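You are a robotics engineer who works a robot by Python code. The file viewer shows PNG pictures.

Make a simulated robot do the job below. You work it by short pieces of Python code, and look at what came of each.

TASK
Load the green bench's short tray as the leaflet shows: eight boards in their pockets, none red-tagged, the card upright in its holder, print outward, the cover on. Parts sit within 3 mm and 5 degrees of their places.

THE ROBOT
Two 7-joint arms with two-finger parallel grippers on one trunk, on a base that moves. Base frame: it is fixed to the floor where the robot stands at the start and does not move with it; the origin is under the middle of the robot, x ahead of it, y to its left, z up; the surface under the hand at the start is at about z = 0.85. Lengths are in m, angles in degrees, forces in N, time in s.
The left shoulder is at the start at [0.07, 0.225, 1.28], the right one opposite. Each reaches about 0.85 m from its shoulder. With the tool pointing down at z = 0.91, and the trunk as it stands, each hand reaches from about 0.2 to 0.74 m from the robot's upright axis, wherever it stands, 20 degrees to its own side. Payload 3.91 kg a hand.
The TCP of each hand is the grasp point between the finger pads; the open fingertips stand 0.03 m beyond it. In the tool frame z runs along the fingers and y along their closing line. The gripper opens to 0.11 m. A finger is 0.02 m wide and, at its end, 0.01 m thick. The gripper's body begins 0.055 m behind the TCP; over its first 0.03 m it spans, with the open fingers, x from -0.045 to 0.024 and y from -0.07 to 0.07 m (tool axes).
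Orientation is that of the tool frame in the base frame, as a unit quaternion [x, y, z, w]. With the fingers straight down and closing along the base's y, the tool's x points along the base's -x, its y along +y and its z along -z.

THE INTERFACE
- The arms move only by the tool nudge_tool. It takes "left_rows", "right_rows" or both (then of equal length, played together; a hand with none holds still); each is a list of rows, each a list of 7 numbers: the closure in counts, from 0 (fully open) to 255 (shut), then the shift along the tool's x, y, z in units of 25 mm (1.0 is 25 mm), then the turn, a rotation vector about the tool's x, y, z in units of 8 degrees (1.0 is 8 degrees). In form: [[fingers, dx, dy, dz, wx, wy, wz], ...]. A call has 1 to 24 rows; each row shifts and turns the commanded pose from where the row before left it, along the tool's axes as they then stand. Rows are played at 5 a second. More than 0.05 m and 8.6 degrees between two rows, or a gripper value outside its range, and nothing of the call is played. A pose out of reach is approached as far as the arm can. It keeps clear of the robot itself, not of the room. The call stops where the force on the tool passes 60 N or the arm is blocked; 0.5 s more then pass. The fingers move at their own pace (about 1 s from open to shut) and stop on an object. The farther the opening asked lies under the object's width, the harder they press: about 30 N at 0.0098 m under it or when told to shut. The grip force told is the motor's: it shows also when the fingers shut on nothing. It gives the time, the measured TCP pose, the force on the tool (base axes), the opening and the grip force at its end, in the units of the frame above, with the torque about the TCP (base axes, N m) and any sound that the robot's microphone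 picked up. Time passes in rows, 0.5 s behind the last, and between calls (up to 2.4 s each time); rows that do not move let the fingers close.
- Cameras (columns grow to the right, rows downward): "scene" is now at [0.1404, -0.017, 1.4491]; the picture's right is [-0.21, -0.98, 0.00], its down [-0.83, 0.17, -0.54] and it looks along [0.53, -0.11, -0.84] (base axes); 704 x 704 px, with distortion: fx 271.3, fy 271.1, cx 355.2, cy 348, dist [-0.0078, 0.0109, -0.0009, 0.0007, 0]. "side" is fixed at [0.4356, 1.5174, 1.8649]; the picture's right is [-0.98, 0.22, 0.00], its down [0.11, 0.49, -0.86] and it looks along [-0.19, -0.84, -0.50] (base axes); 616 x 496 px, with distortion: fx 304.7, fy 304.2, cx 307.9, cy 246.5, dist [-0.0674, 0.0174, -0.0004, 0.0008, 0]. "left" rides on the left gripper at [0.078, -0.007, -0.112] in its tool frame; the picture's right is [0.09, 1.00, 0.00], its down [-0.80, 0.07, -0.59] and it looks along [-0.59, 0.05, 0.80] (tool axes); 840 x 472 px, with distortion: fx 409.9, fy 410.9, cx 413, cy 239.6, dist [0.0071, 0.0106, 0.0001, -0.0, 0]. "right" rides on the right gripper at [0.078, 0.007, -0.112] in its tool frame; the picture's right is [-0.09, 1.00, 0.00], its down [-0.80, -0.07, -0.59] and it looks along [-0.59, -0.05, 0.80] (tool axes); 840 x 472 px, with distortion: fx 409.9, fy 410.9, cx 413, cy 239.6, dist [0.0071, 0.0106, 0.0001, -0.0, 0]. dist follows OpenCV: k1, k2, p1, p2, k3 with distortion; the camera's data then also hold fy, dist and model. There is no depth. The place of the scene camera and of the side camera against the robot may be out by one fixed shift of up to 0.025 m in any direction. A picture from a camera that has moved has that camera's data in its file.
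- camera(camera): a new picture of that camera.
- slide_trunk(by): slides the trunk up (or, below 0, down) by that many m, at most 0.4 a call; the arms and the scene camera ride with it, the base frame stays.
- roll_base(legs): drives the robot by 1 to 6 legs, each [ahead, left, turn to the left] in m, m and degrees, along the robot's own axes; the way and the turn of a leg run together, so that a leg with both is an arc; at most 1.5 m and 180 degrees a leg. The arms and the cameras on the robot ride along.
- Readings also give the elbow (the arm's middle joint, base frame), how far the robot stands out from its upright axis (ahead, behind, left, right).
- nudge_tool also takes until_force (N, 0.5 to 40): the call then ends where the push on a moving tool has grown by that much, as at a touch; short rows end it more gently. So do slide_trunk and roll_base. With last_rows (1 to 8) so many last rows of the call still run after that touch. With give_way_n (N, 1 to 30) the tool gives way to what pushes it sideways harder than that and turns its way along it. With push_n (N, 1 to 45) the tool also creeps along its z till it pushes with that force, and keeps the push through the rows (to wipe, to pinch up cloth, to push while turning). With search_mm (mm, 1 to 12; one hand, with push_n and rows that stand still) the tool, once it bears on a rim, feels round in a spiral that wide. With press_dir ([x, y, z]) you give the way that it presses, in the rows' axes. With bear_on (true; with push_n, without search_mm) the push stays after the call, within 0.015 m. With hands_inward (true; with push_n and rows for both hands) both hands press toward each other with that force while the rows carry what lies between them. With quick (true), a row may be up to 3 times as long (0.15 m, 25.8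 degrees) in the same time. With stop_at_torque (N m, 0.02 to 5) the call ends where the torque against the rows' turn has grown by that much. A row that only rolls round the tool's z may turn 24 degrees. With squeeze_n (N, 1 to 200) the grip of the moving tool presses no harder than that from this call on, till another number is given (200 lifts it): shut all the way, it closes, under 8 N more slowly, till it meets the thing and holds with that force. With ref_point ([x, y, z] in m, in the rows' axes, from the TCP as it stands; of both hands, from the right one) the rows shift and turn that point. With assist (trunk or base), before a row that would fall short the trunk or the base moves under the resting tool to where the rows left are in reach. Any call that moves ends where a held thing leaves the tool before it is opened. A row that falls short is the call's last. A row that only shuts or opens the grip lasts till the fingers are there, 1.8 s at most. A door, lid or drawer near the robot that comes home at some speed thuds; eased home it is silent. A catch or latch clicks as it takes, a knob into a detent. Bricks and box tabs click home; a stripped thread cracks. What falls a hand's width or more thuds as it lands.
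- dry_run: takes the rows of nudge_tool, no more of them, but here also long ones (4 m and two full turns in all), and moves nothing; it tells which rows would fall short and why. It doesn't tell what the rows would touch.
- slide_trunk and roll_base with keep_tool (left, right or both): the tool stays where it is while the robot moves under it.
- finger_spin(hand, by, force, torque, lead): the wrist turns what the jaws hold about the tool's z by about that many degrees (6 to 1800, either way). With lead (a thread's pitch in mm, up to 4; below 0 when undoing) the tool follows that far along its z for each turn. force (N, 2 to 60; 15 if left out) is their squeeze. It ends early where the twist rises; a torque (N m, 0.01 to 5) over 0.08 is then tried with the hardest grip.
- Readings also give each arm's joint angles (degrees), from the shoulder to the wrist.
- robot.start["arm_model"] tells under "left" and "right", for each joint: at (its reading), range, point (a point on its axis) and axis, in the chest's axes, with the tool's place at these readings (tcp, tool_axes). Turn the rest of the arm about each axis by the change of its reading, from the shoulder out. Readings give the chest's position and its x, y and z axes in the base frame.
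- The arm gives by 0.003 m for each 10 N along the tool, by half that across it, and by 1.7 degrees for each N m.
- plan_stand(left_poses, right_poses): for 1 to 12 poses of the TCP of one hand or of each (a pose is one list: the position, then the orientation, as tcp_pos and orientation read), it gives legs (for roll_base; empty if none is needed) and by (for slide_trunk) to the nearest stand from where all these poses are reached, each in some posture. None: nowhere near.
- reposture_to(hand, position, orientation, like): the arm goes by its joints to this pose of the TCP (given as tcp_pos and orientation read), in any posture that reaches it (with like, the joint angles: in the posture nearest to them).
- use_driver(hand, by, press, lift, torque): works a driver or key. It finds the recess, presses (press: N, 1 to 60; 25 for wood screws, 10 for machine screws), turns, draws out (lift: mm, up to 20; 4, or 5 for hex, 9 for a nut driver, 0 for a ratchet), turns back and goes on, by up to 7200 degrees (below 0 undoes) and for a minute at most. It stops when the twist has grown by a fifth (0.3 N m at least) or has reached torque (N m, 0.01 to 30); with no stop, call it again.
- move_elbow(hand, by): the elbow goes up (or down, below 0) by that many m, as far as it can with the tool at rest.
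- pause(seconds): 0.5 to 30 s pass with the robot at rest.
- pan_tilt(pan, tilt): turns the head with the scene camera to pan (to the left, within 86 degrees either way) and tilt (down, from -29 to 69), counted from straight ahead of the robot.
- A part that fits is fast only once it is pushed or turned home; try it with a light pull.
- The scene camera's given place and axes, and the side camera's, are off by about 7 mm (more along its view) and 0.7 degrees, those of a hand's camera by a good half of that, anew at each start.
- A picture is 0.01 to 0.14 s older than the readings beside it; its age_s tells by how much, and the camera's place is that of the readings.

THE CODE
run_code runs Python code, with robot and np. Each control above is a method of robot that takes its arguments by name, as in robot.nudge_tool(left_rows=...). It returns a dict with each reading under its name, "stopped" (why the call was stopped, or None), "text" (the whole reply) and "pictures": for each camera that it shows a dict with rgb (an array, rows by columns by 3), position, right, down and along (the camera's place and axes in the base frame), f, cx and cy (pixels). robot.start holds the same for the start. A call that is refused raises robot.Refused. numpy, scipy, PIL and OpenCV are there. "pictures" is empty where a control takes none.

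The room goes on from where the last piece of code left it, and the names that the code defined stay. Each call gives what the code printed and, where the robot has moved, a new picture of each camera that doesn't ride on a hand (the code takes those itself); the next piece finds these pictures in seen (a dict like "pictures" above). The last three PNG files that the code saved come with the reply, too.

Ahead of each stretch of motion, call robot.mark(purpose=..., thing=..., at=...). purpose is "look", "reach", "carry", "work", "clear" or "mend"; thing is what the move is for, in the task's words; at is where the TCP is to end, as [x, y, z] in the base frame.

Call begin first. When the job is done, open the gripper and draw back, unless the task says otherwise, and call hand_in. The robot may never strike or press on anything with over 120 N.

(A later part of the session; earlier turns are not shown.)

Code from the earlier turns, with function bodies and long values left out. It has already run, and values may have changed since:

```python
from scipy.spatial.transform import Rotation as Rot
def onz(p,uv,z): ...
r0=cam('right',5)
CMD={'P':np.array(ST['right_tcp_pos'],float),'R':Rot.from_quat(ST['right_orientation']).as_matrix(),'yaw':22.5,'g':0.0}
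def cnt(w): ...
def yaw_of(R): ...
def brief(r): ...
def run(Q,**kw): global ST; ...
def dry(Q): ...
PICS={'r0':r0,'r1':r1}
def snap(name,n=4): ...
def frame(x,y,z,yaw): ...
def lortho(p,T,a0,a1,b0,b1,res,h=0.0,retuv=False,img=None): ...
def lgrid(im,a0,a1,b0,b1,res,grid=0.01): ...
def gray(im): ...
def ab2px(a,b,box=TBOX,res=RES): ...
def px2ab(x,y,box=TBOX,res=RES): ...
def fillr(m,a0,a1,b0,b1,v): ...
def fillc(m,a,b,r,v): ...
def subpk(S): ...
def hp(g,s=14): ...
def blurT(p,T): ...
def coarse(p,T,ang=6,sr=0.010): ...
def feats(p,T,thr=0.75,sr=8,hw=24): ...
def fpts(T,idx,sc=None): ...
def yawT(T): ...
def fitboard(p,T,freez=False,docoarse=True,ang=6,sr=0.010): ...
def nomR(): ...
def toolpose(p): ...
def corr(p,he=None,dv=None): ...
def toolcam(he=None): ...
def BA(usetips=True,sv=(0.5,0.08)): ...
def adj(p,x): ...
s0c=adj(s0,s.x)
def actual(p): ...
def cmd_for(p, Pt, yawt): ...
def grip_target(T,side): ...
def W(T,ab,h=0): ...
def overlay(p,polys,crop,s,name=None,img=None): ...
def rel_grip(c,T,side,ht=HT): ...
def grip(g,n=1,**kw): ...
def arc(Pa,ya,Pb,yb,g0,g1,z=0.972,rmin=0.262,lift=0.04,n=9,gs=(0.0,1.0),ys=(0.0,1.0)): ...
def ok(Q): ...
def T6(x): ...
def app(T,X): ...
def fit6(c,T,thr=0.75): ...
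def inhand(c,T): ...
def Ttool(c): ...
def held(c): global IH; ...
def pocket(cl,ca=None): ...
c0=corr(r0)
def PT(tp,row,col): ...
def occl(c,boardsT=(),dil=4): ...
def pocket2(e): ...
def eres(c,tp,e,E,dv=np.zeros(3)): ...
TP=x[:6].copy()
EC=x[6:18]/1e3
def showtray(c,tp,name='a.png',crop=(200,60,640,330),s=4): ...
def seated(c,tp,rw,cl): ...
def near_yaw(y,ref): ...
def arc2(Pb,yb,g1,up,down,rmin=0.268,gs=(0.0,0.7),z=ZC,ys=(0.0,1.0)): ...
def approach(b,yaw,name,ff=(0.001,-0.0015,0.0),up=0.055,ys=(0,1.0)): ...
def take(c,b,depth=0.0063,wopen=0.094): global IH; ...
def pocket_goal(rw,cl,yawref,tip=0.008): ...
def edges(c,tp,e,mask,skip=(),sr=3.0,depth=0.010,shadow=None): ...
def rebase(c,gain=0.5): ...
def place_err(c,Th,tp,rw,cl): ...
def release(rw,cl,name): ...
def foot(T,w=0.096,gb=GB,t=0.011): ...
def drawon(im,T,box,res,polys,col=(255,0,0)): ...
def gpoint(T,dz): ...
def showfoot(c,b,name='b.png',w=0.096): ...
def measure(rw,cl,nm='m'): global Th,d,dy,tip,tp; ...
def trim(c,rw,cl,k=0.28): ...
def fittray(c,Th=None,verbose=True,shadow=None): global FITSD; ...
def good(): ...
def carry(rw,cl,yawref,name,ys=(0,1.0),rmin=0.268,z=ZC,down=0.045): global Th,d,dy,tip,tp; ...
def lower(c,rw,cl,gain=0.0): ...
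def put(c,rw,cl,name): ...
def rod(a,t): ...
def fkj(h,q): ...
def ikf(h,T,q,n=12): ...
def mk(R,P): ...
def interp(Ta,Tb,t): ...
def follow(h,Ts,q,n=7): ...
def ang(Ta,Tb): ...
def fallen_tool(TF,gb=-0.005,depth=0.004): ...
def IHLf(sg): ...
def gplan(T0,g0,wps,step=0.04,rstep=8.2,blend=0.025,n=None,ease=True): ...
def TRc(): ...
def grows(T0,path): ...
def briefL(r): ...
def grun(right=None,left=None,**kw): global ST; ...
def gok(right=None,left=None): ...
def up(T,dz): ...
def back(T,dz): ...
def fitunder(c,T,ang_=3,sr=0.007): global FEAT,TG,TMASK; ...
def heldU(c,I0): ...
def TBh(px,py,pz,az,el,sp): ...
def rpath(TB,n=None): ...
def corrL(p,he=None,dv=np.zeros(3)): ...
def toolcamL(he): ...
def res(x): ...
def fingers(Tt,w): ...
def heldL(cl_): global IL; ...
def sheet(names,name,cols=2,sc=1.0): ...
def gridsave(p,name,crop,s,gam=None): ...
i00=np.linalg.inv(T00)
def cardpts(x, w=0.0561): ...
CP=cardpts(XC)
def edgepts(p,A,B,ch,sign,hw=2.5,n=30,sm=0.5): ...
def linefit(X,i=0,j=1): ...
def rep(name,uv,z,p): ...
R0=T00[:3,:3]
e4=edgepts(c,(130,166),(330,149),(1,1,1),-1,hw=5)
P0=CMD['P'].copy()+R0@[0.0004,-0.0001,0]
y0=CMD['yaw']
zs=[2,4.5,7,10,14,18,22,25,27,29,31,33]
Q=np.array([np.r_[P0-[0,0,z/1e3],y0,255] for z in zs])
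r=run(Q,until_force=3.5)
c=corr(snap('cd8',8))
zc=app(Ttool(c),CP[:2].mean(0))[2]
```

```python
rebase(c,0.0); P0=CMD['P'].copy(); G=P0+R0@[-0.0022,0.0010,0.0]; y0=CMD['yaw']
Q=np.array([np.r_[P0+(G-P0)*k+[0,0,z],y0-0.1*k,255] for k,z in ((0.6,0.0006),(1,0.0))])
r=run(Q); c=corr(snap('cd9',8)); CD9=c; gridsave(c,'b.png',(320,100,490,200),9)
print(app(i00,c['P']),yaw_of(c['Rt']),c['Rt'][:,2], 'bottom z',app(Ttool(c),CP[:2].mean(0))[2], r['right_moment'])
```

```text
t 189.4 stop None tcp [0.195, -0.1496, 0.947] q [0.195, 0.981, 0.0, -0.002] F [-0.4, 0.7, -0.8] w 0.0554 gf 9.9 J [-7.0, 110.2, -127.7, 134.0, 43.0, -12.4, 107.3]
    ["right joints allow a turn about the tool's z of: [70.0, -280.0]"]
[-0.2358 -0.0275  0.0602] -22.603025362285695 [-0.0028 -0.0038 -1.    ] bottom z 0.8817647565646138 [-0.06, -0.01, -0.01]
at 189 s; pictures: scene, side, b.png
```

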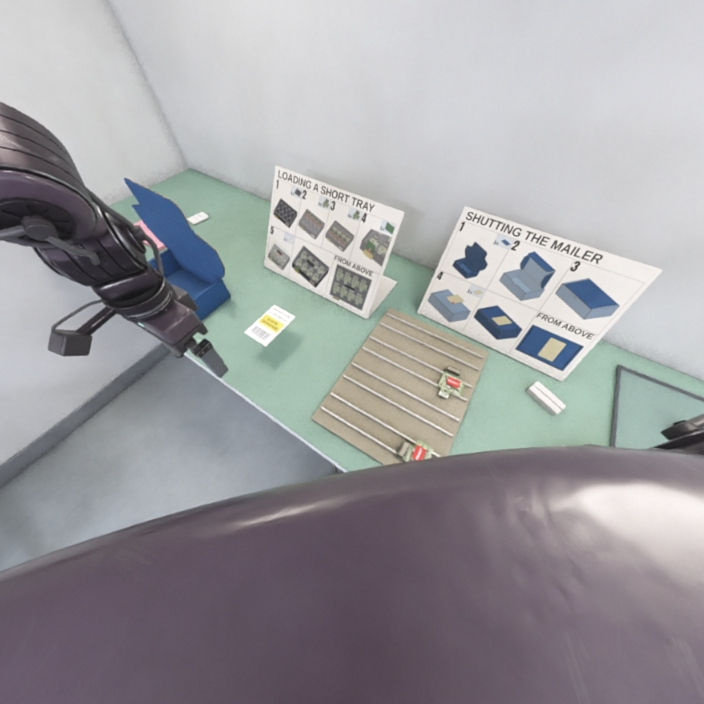

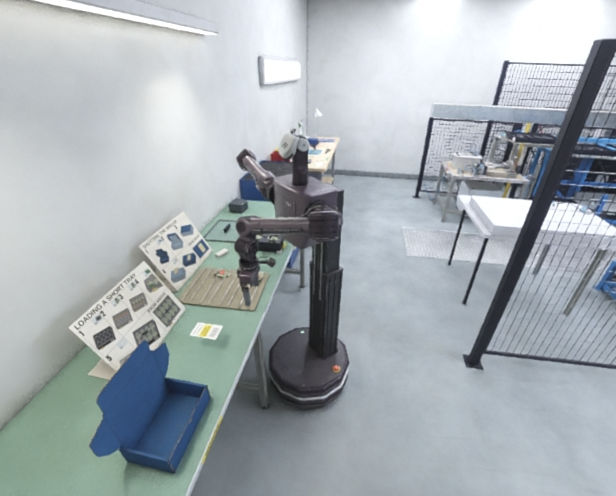

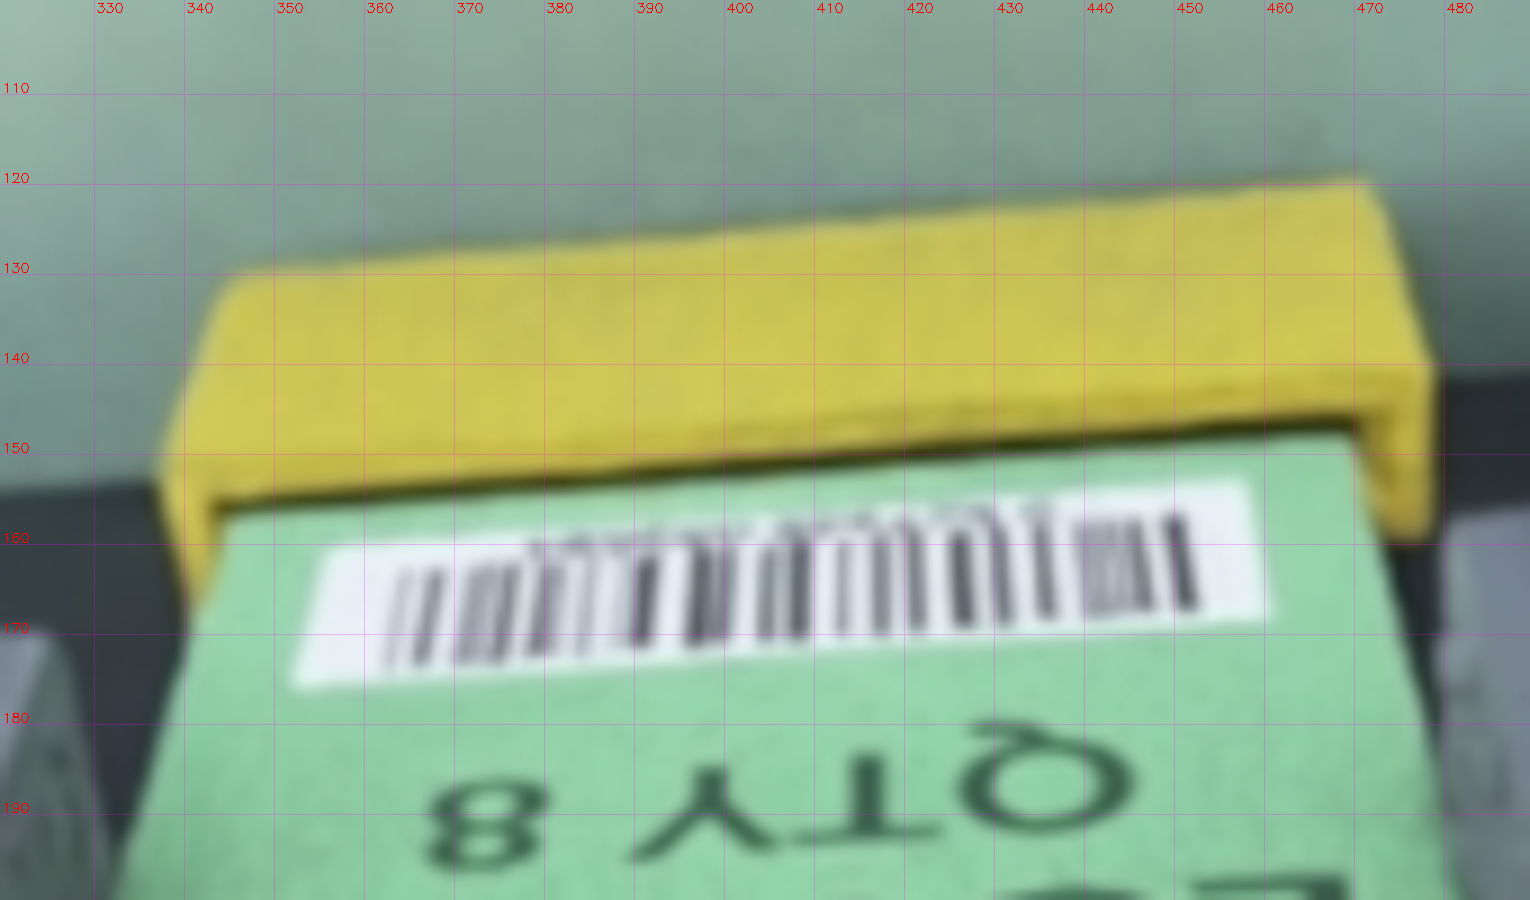

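```python
rebase(c,0.0); P0=CMD['P'].copy()+R0@[0.0004,0.0005,0]; y0=CMD['yaw']
zs=[1.5,3.5,6,9,13,17,21,24,26,28,30,32]
Q=np.array([np.r_[P0-[0,0,z/1e3],y0,255] for z in zs])
r=run(Q,until_force=4.5); c=corr(snap('cd10',8)); CD10=c; gridsave(c,'b.png',(300,110,510,250),7)
print(app(i00,c['P']),yaw_of(c['Rt']),c['Rt'][:,2], 'bottom z',app(Ttool(c),CP[:2].mean(0))[2], r['right_moment'])
```

```text
t 190.8 stop stopped in row 4 (right hand): the force on the tool changed by as much as was asked; the commanded pose now lies on the row's line, as far along as the tool got tcp [0.1965, -0.1492, 0.9428] q [0.196, 0.981, -0.001, 0.0] F [0.5, -0.3, 1.6] w 0.0554 gf 9.6 J [-6.7, 109.4, -127.5, 133.6, 42.9, -13.0, 107.6]
    ["right joints allow a turn about the tool's z of: [70.0, -280.0]", "stopped in row 4 (right hand): the force on the tool changed by as much as was asked; the commanded pose now lies on the row's line, as far along as the tool got"]
[-0.2347 -0.028   0.0566] -22.67724734466387 [-0.002  -0.0028 -1.    ] bottom z 0.878186548986323 [-0.01, 0.01, 0.0]
at 191 s; pictures: scene, side, b.png
```

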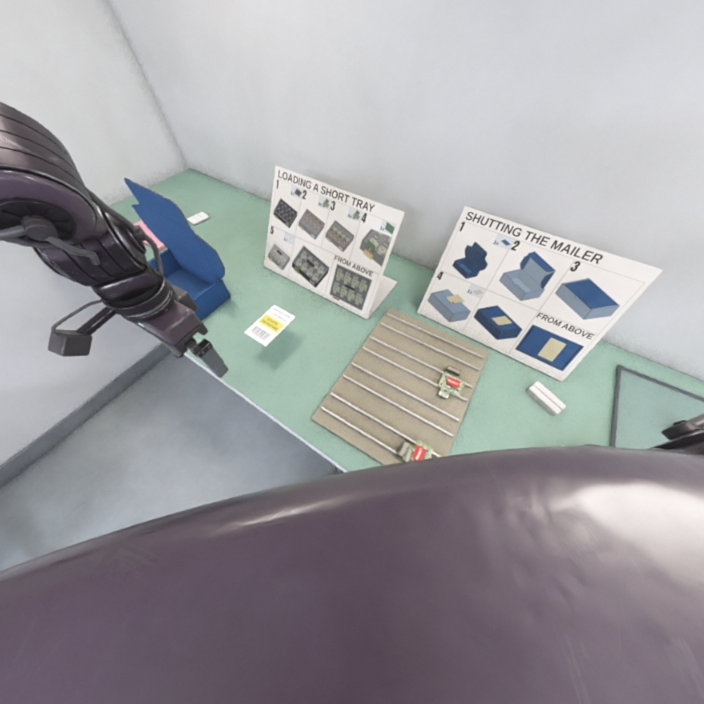

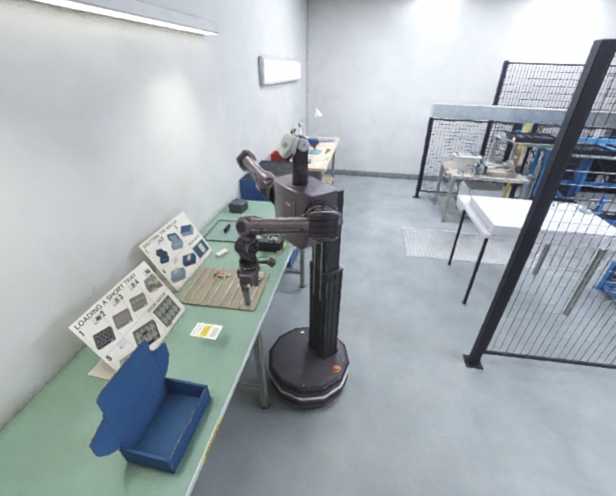

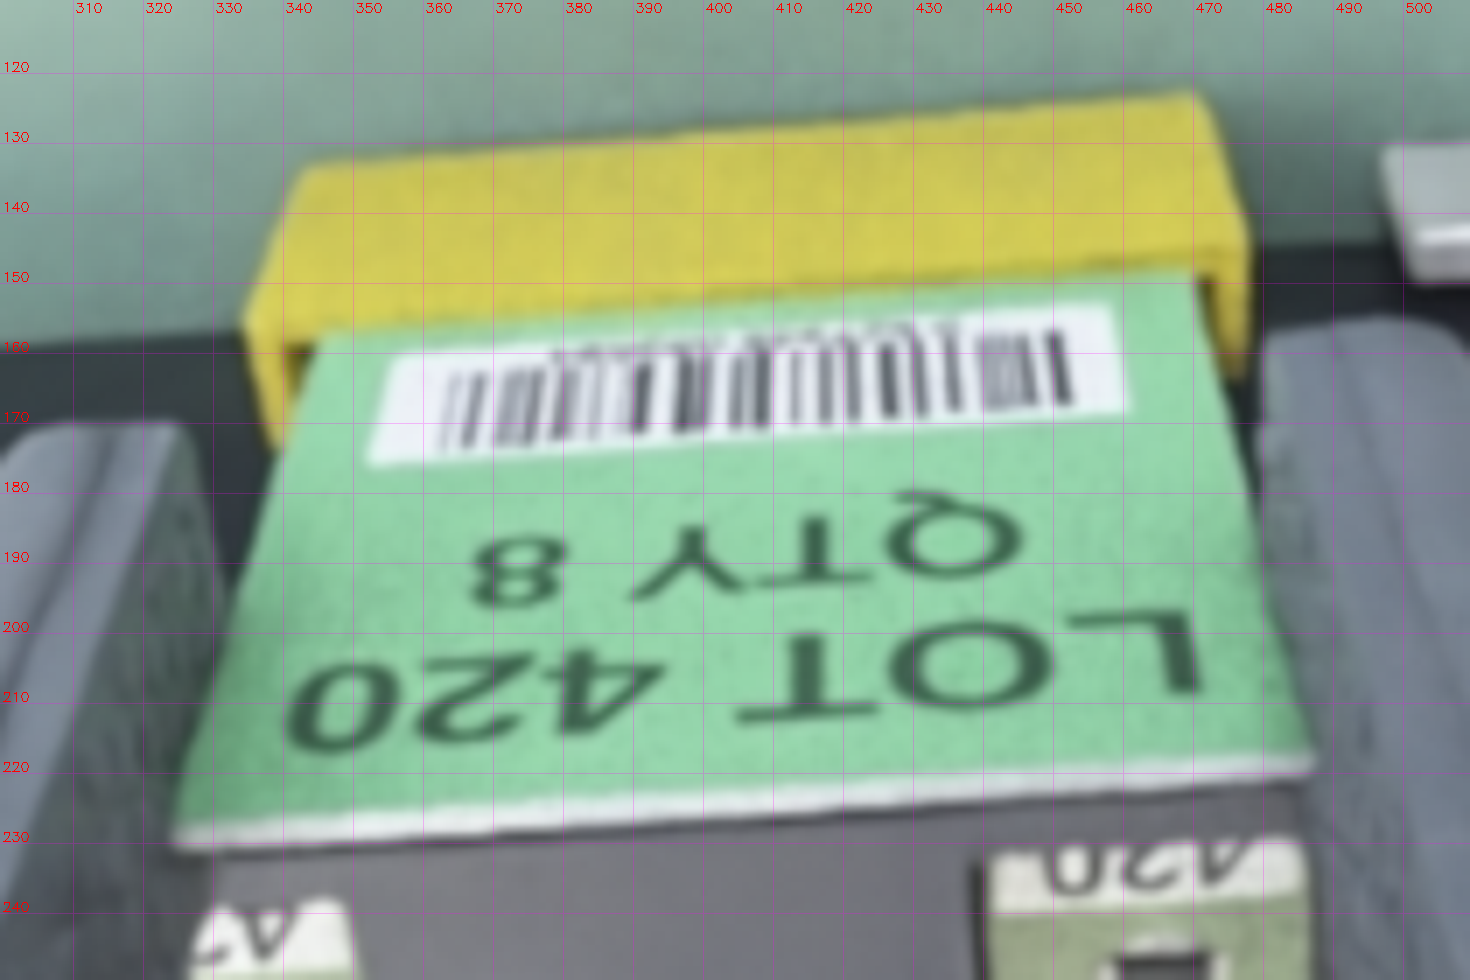

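```python
gridsave(c,'a.png',(0,150,340,290),5,0.6)
RE=corr(PICS['re_10']); gridsave(RE,'b.png',(560,0,760,260),5,0.6)
gridsave(c,'c.png',(480,130,620,290),8,0.6)
```

```text
at 191 s; pictures: a.png, b.png, c.png
```

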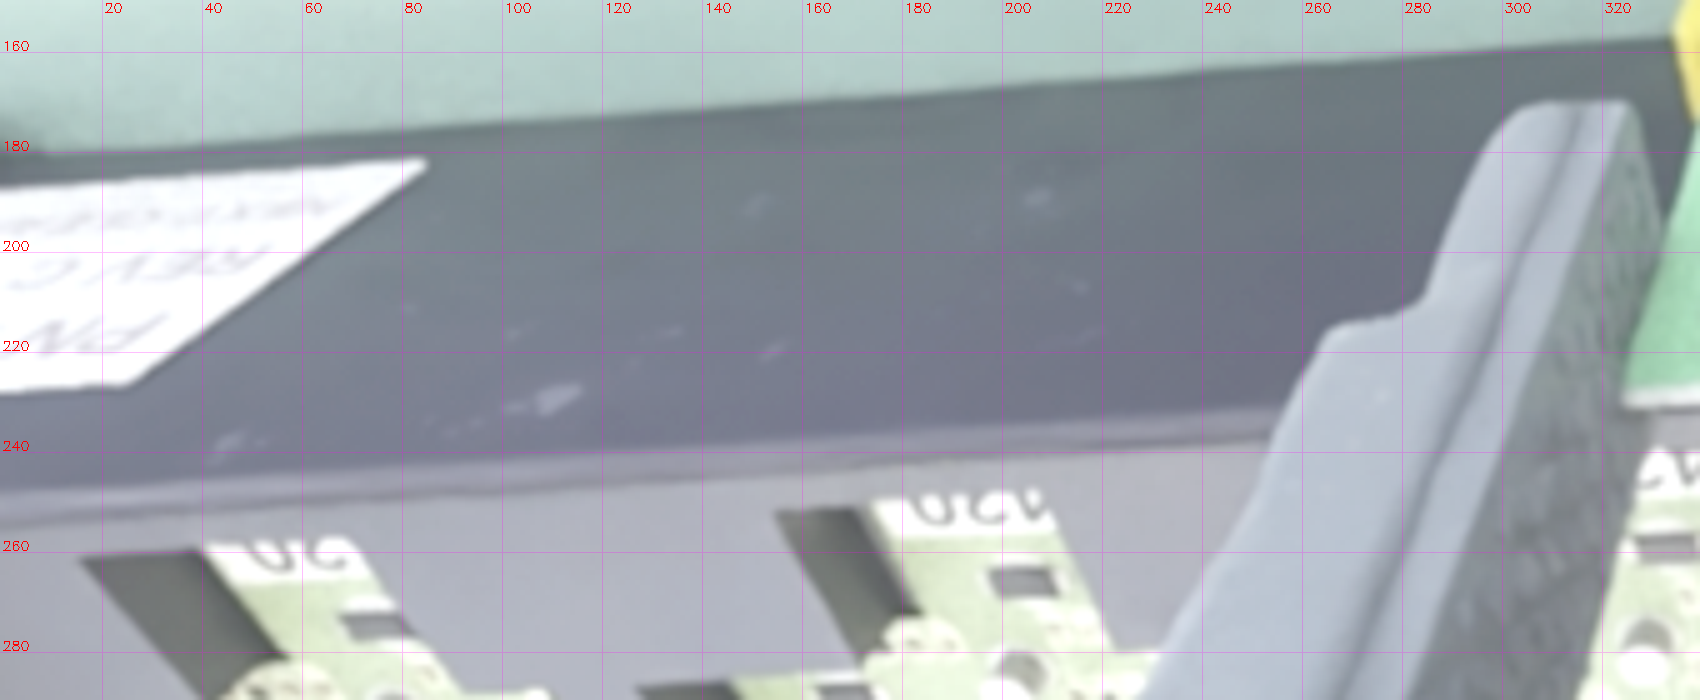

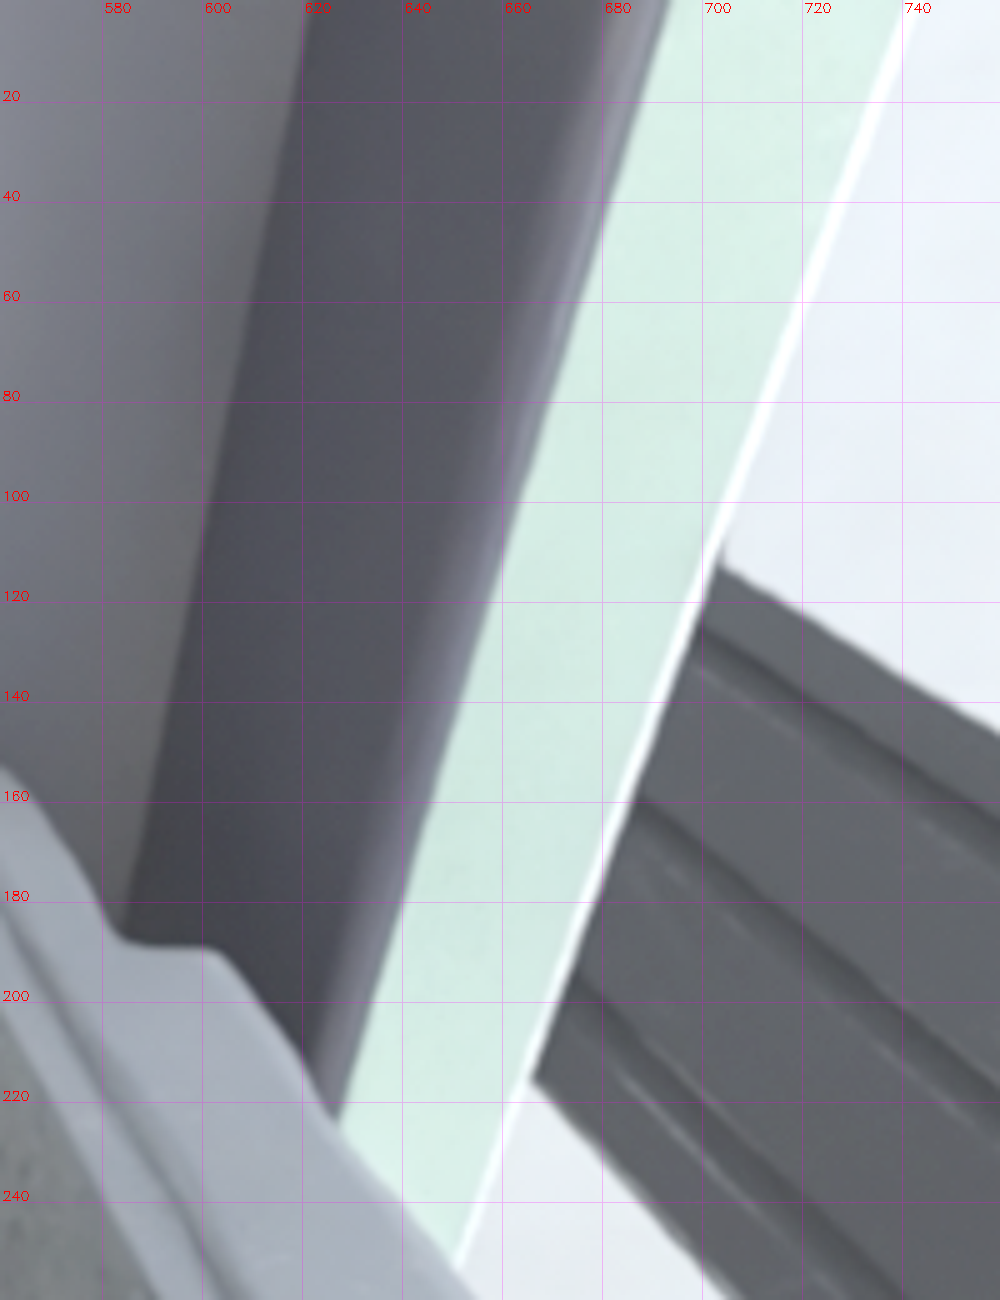

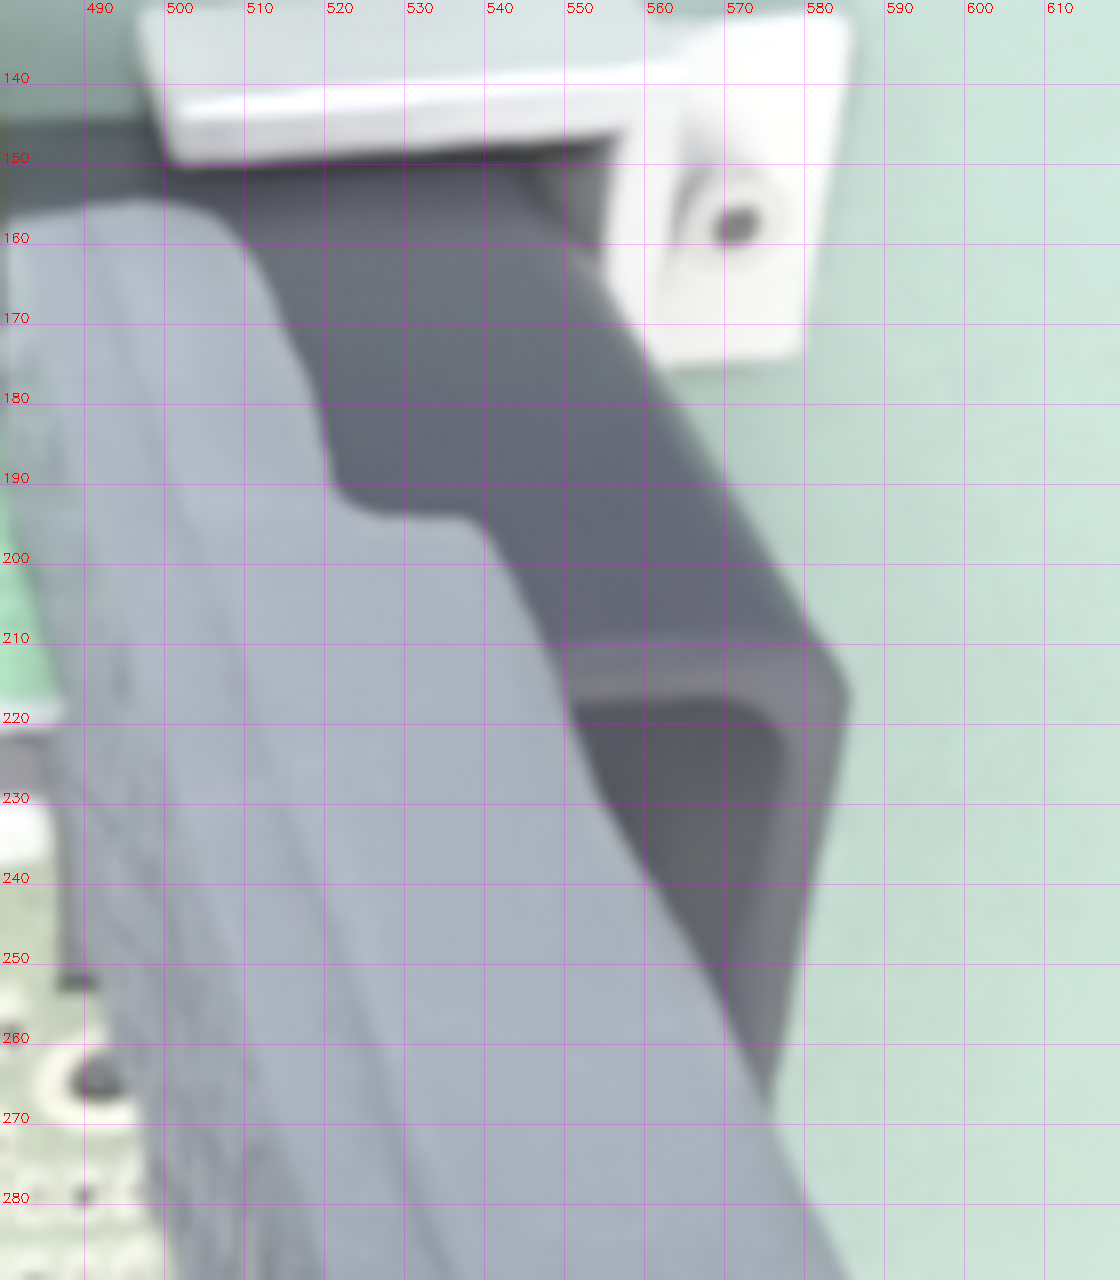

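```python
pk,_=pocket2(EC); print((pk*1e3).round(1).tolist())
tpR=fittray(RE); iR=np.linalg.inv(PT(tpR,0,0))
def ab(p,uv,z,iTr): return app(iTr,onz(p,uv,z))*1e3
eo=edgepts(RE,(692,5),(629,218),(1,1,1),-1,hw=4); ei=edgepts(RE,(620.5,5),(585,180),(1,1,1),1,hw=3)
print(eo[[0,-1]],ei[[0,-1]])
print('insert edge',ab(RE,ei,tpR[2]/1e3,iR)[:,0].mean())
for dz in (26,28,30,32,34,36): print(dz,'rim outer silhouette (inside view)',ab(RE,eo,(tpR[2]+dz)/1e3,iR)[:,0].mean().round(2))
c=CD10
et=edgepts(c,(158,251.6),(172,250.7),(1,1,1),-1,hw=2,n=8); et2=edgepts(c,(20,261),(38,259.7),(1,1,1),-1,hw=2,n=8)
print('pocket end',ab(c,et,0.8866,i00).mean(0),ab(c,et2,0.8866,i00).mean(0),'model',-TP[4]+pk[:,0].min()*1e3)
e_in=edgepts(c,(20,254),(245,239),(1,1,1),1,hw=2); e_out=edgepts(c,(20,247.3),(245,232),(1,1,1),1,hw=2); e4=edgepts(c,(60,177.5),(330,157),(1,1,1),-1,hw=4)
for dz in (26,28,30,32,34,36): print(dz,'rim inner',ab(c,e_in,0.8866+dz/1e3,i00)[:,0].mean().round(2),'outer',ab(c,e_out,0.8866+dz/1e3,i00)[:,0].mean().round(2))
print('foot',ab(c,e4,0.846,i00)[:,0].mean().round(2))
print('finger rear edge',(app(i00@Ttool(c),[[-0.0102,-0.028,0.0314],[-0.0102,0.028,0.0314]])*1e3).round(1))
for z in (0.877,0.878,0.879):
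    X=ab(c,[(334.3,155),(478.3,144),(338.8,174),(477.3,163.5)],z,i00); Y=ab(c,[(339.8,158.7),(473,148.7)],z,i00)
    print(z,X[:,:2].round(1).tolist(),X.mean(0).round(2),Y[:,:2].round(1).tolist())
print('card',ab(c,[(344.5,156.8),(469.5,148)],0.8782,i00).round(1).tolist())
```

```text
[[9.2, 19.9], [9.2, -19.7], [-16.7, -19.7], [-16.7, -40.1], [-60.4, -40.1], [-60.4, -14.7], [-82.3, -14.7], [-82.3, 12.9], [-60.4, 12.9], [-60.4, 22.4], [-16.7, 22.4], [-16.7, 19.9]]
tray [ 422.11 -216.05  885.46  -22.7 ] n 100 rms px 0.38 sd [0.05 0.04 0.06 0.02]
[[692.1918   5.0567]
 [629.0959 218.0284]] [[620.5      5.    ]
 [584.902  179.9801]]
insert edge -217.51312920004386
26 rim outer silhouette (inside view) -223.2
28 rim outer silhouette (inside view) -222.04
30 rim outer silhouette (inside view) -220.87
32 rim outer silhouette (inside view) -219.71
34 rim outer silhouette (inside view) -218.55
36 rim outer silhouette (inside view) -217.39
pocket end [-193.6878 -154.1007    0.0434] [-193.9057 -224.4171    0.0434] model -193.75849944971756
26 rim inner -215.94 outer -219.41
28 rim inner -217.32 outer -220.74
30 rim inner -218.71 outer -222.07
32 rim inner -220.09 outer -223.41
34 rim inner -221.48 outer -224.74
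36 rim inner -222.86 outer -226.07
foot -219.35
finger rear edge [[-224.5  -56.    25.3]
 [-224.6   -0.    25.1]]
0.877 [[-233.8, -61.1], [-233.6, 3.9], [-224.2, -61.0], [-224.1, 3.5]] [-228.95  -28.67   -9.56] [[-231.8, -59.0], [-231.6, 1.5]]
0.878 [[-234.3, -60.9], [-234.1, 3.8], [-224.7, -60.7], [-224.7, 3.4]] [-229.43  -28.61   -8.56] [[-232.3, -58.8], [-232.0, 1.4]]
0.879 [[-234.7, -60.6], [-234.5, 3.6], [-225.2, -60.5], [-225.2, 3.3]] [-229.9   -28.55   -7.56] [[-232.7, -58.5], [-232.5, 1.3]]
card [[-233.1, -56.4, -8.4], [-232.6, -0.1, -8.4]]
at 191 s; pictures: none, as the robot has not moved
```

```python
rebase(c,0.0); T0=TRc(); Bt=np.array([-0.0028,0,0.065]); B0=app(T0,Bt)
def cardpose(B,phi,dyaw=0):
    R=Rot.from_rotvec(R0[:,1]*np.radians(phi)).as_matrix()@Rot.from_euler('z',dyaw,degrees=True).as_matrix()@T0[:3,:3]
    return mk(R,B-R@Bt)
dB=R0@[0.0025,-0.0003,0]
pth=[(cardpose(B0+dB*k+[0,0,z],-1.7*k,0.15*k),255) for k,z in ((0.35,0.0008),(0.75,0.0008),(1,0.0))]
r=grun(pth,None); c=corr(snap('cd11',8)); CD11=c; gridsave(c,'b.png',(320,100,490,200),9)
print(app(i00,c['P']),yaw_of(c['Rt']),R0.T@c['Rt'][:,2], 'bottom',app(i00@Ttool(c),Bt), r['right_moment'])
```

```text
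t 191.8 stop None tcp [0.1974, -0.1496, 0.9416] q [0.195, 0.981, -0.002, 0.014] F [-0.2, -1.3, -0.5] w 0.0554 gf 9.9 J [-10.8, 106.8, -125.7, 132.8, 48.0, -14.0, 107.0]
    ["right joints allow a turn about the tool's z of: [70.0, -280.0]"]
[-0.2335 -0.0271  0.0542] -22.52690077840842 [ 0.0289  0.0019 -0.9996] bottom [-0.2288 -0.0269 -0.0107] [-0.01, 0.01, 0.02]
at 192 s; pictures: scene, side, b.png
```

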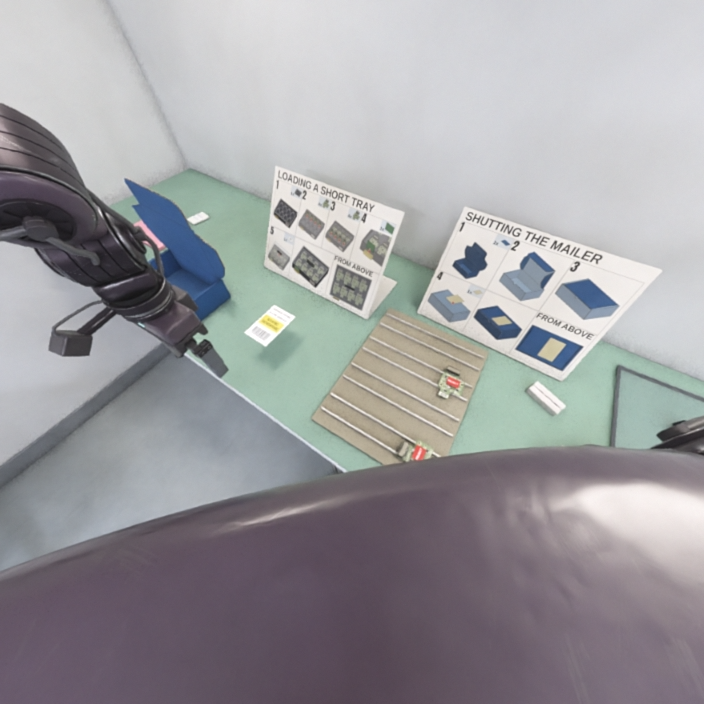

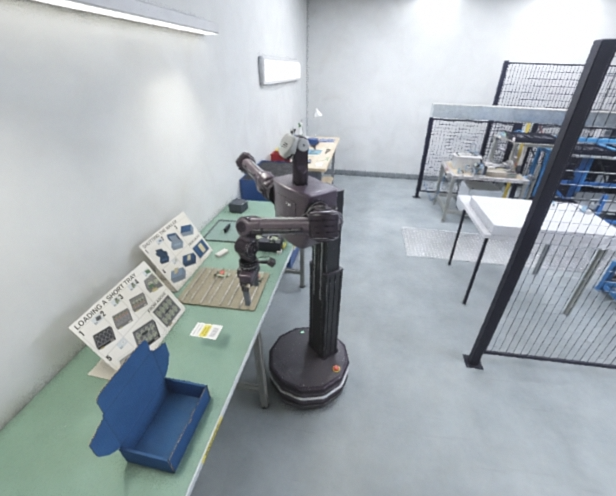

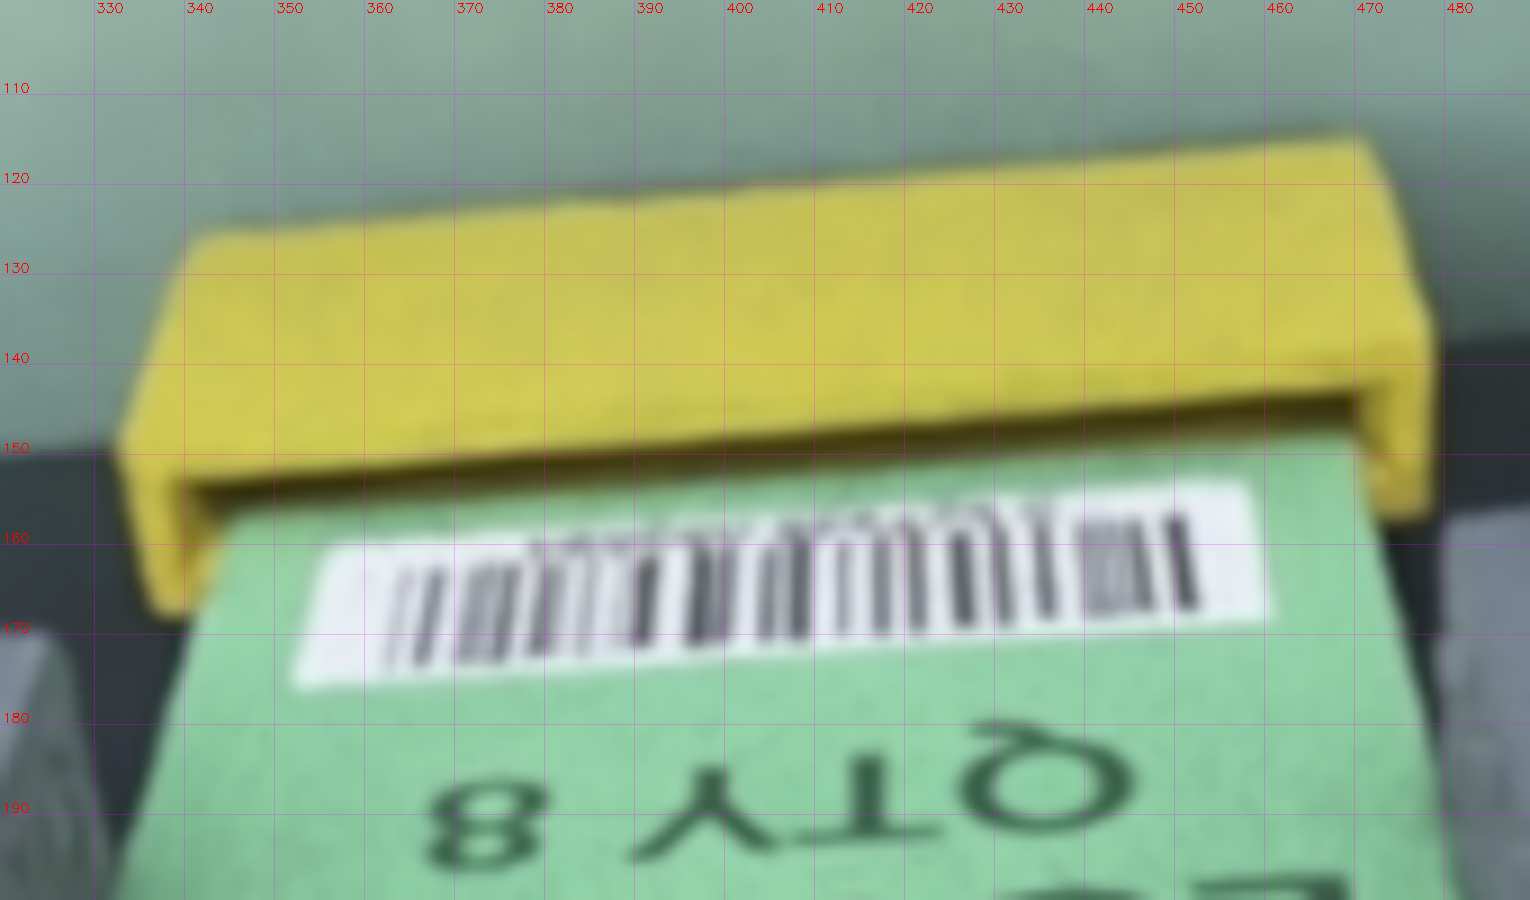

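```python
T0=mk(c['Rt'],c['P']); CMD['P']=c['P'].copy(); CMD['R']=c['Rt'].copy(); B0=app(T0,Bt)
zs=[1.5,3.5,6,9,12.5,16,19,21,23,25,27]
pth=[(cardpose(B0+R0@[-0.0003,-0.0003,0]-[0,0,z/1e3],0.35*z/25),255) for z in zs]
r=grun(pth,None,until_force=4.0); c=corr(snap('cd12',8)); CD12=c; gridsave(c,'b.png',(300,110,510,250),7)
print(app(i00,c['P']),yaw_of(c['Rt']),R0.T@c['Rt'][:,2], 'bottom',app(i00@Ttool(c),Bt), r['right_moment'])
```

```text
t 194.1 stop stopped in row 9 (right hand): the force on the tool changed by as much as was asked; the commanded pose now lies on the row's line, as far along as the tool got tcp [0.1949, -0.1506, 0.9223] q [0.196, 0.981, -0.001, 0.012] F [-0.9, 0.2, 0.1] w 0.0554 gf 9.6 J [-9.4, 103.2, -124.5, 129.9, 46.6, -16.4, 108.9]
    ["right joints allow a turn about the tool's z of: [60.0, -280.0]", "stopped in row 9 (right hand): the force on the tool changed by as much as was asked; the commanded pose now lies on the row's line, as far along as the tool got"]
[-0.2339 -0.027   0.0334] -22.50775555688441 [ 0.0254  0.0013 -0.9997] bottom [-0.2295 -0.0269 -0.0316] [0.04, 0.05, 0.04]
at 194 s; pictures: scene, side, b.png
```

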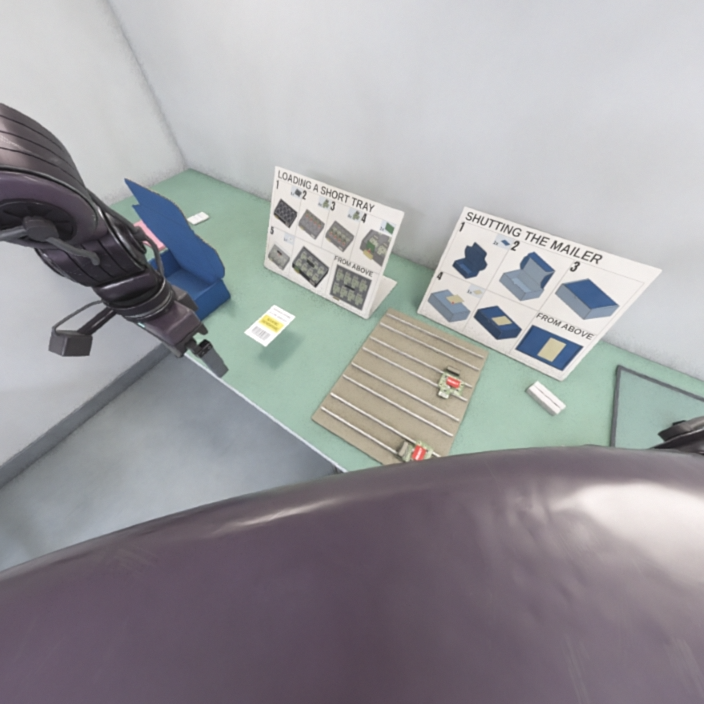

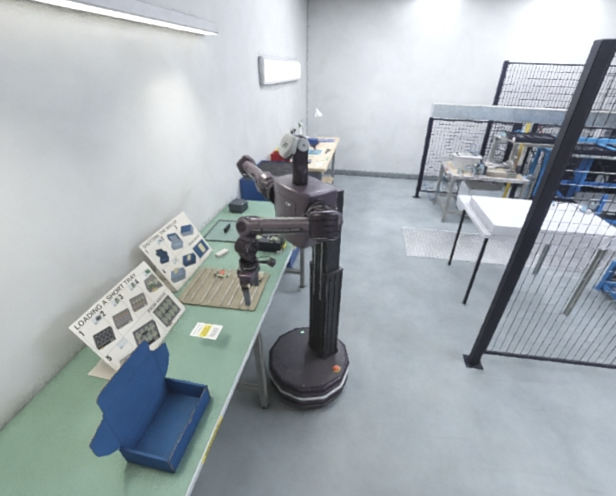

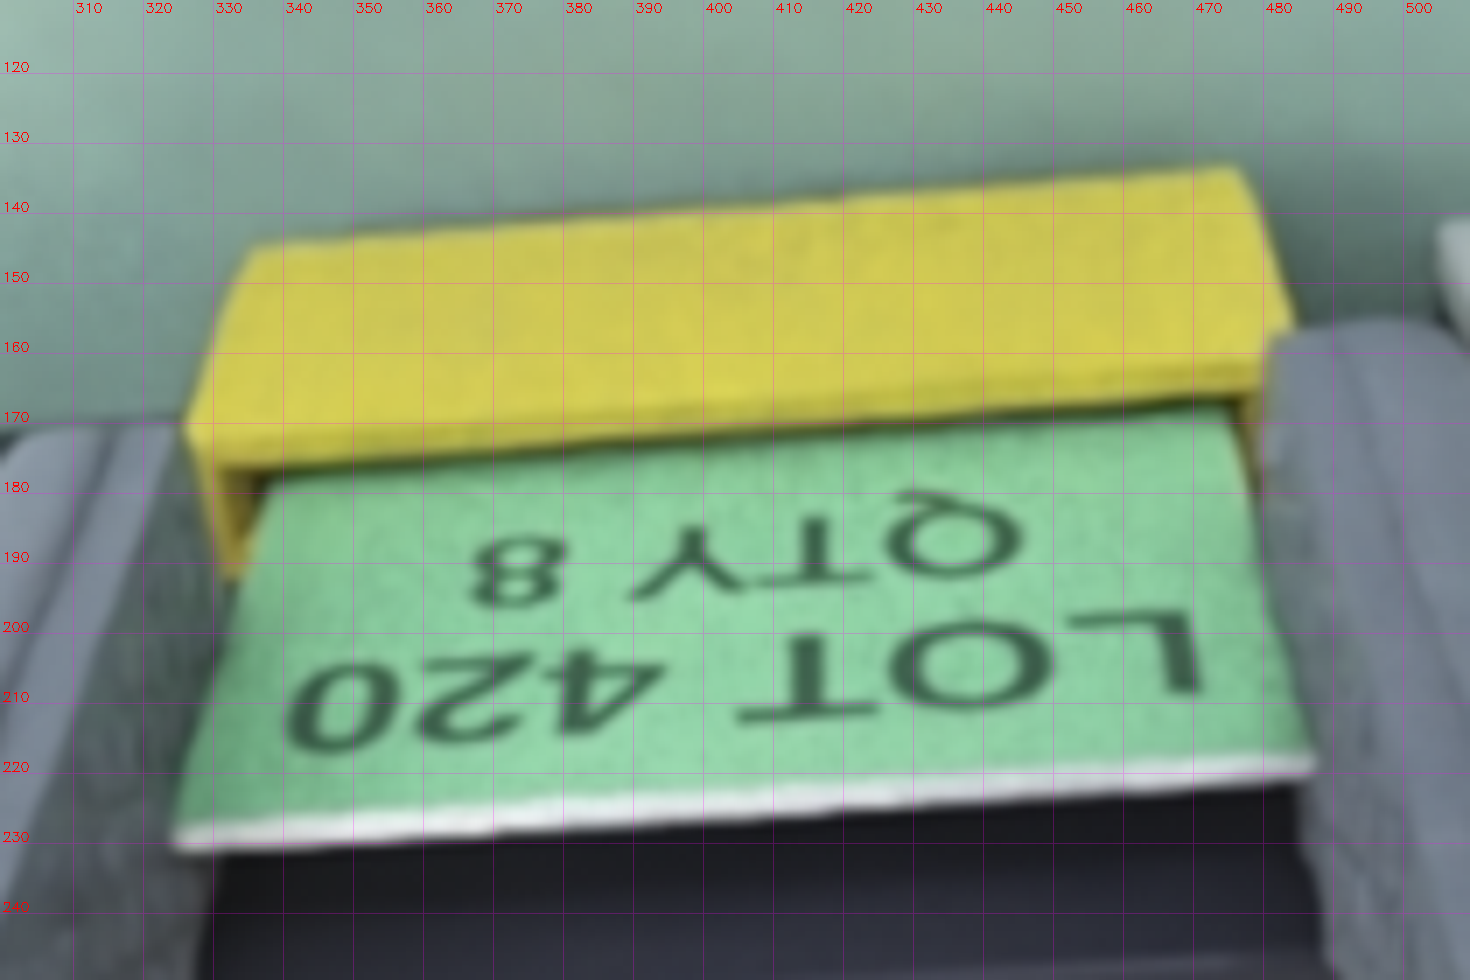

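```python
robot.mark(purpose='clear',thing='card',at=[float(x) for x in CMD['P']])
r=grun([(TRc(),cnt(0.066))],None); c=corr(snap('cd13',8)); CD13=c; gridsave(c,'b.png',(300,110,510,250),7)
gridsave(s0c,'a.png',(410,262,552,362),10)
R0c=corr(r0) if 'P' not in c0 else c0
gridsave(r0,'c.png',(0,170,260,345),6)
print(c0.keys() if isinstance(c0,dict) else None, np.allclose(c0['rgb'],r0['rgb']))
```

```text
t 194.8 stop None tcp [0.1954, -0.1519, 0.9199] q [0.195, 0.981, -0.002, 0.012] F [-0.4, -0.9, -0.1] w 0.0664 gf 0.1 J [-9.4, 103.2, -124.4, 129.8, 46.3, -16.4, 109.2]
    ["right joints allow a turn about the tool's z of: [60.0, -280.0]"]
dict_keys(['position', 'right', 'down', 'along', 'f', 'cx', 'cy', 'fy', 'dist', 'model', 'age_s', 'rgb', 'P', 'Rt', 'w']) True
at 195 s; pictures: scene, side, b.png, a.png, c.png
```

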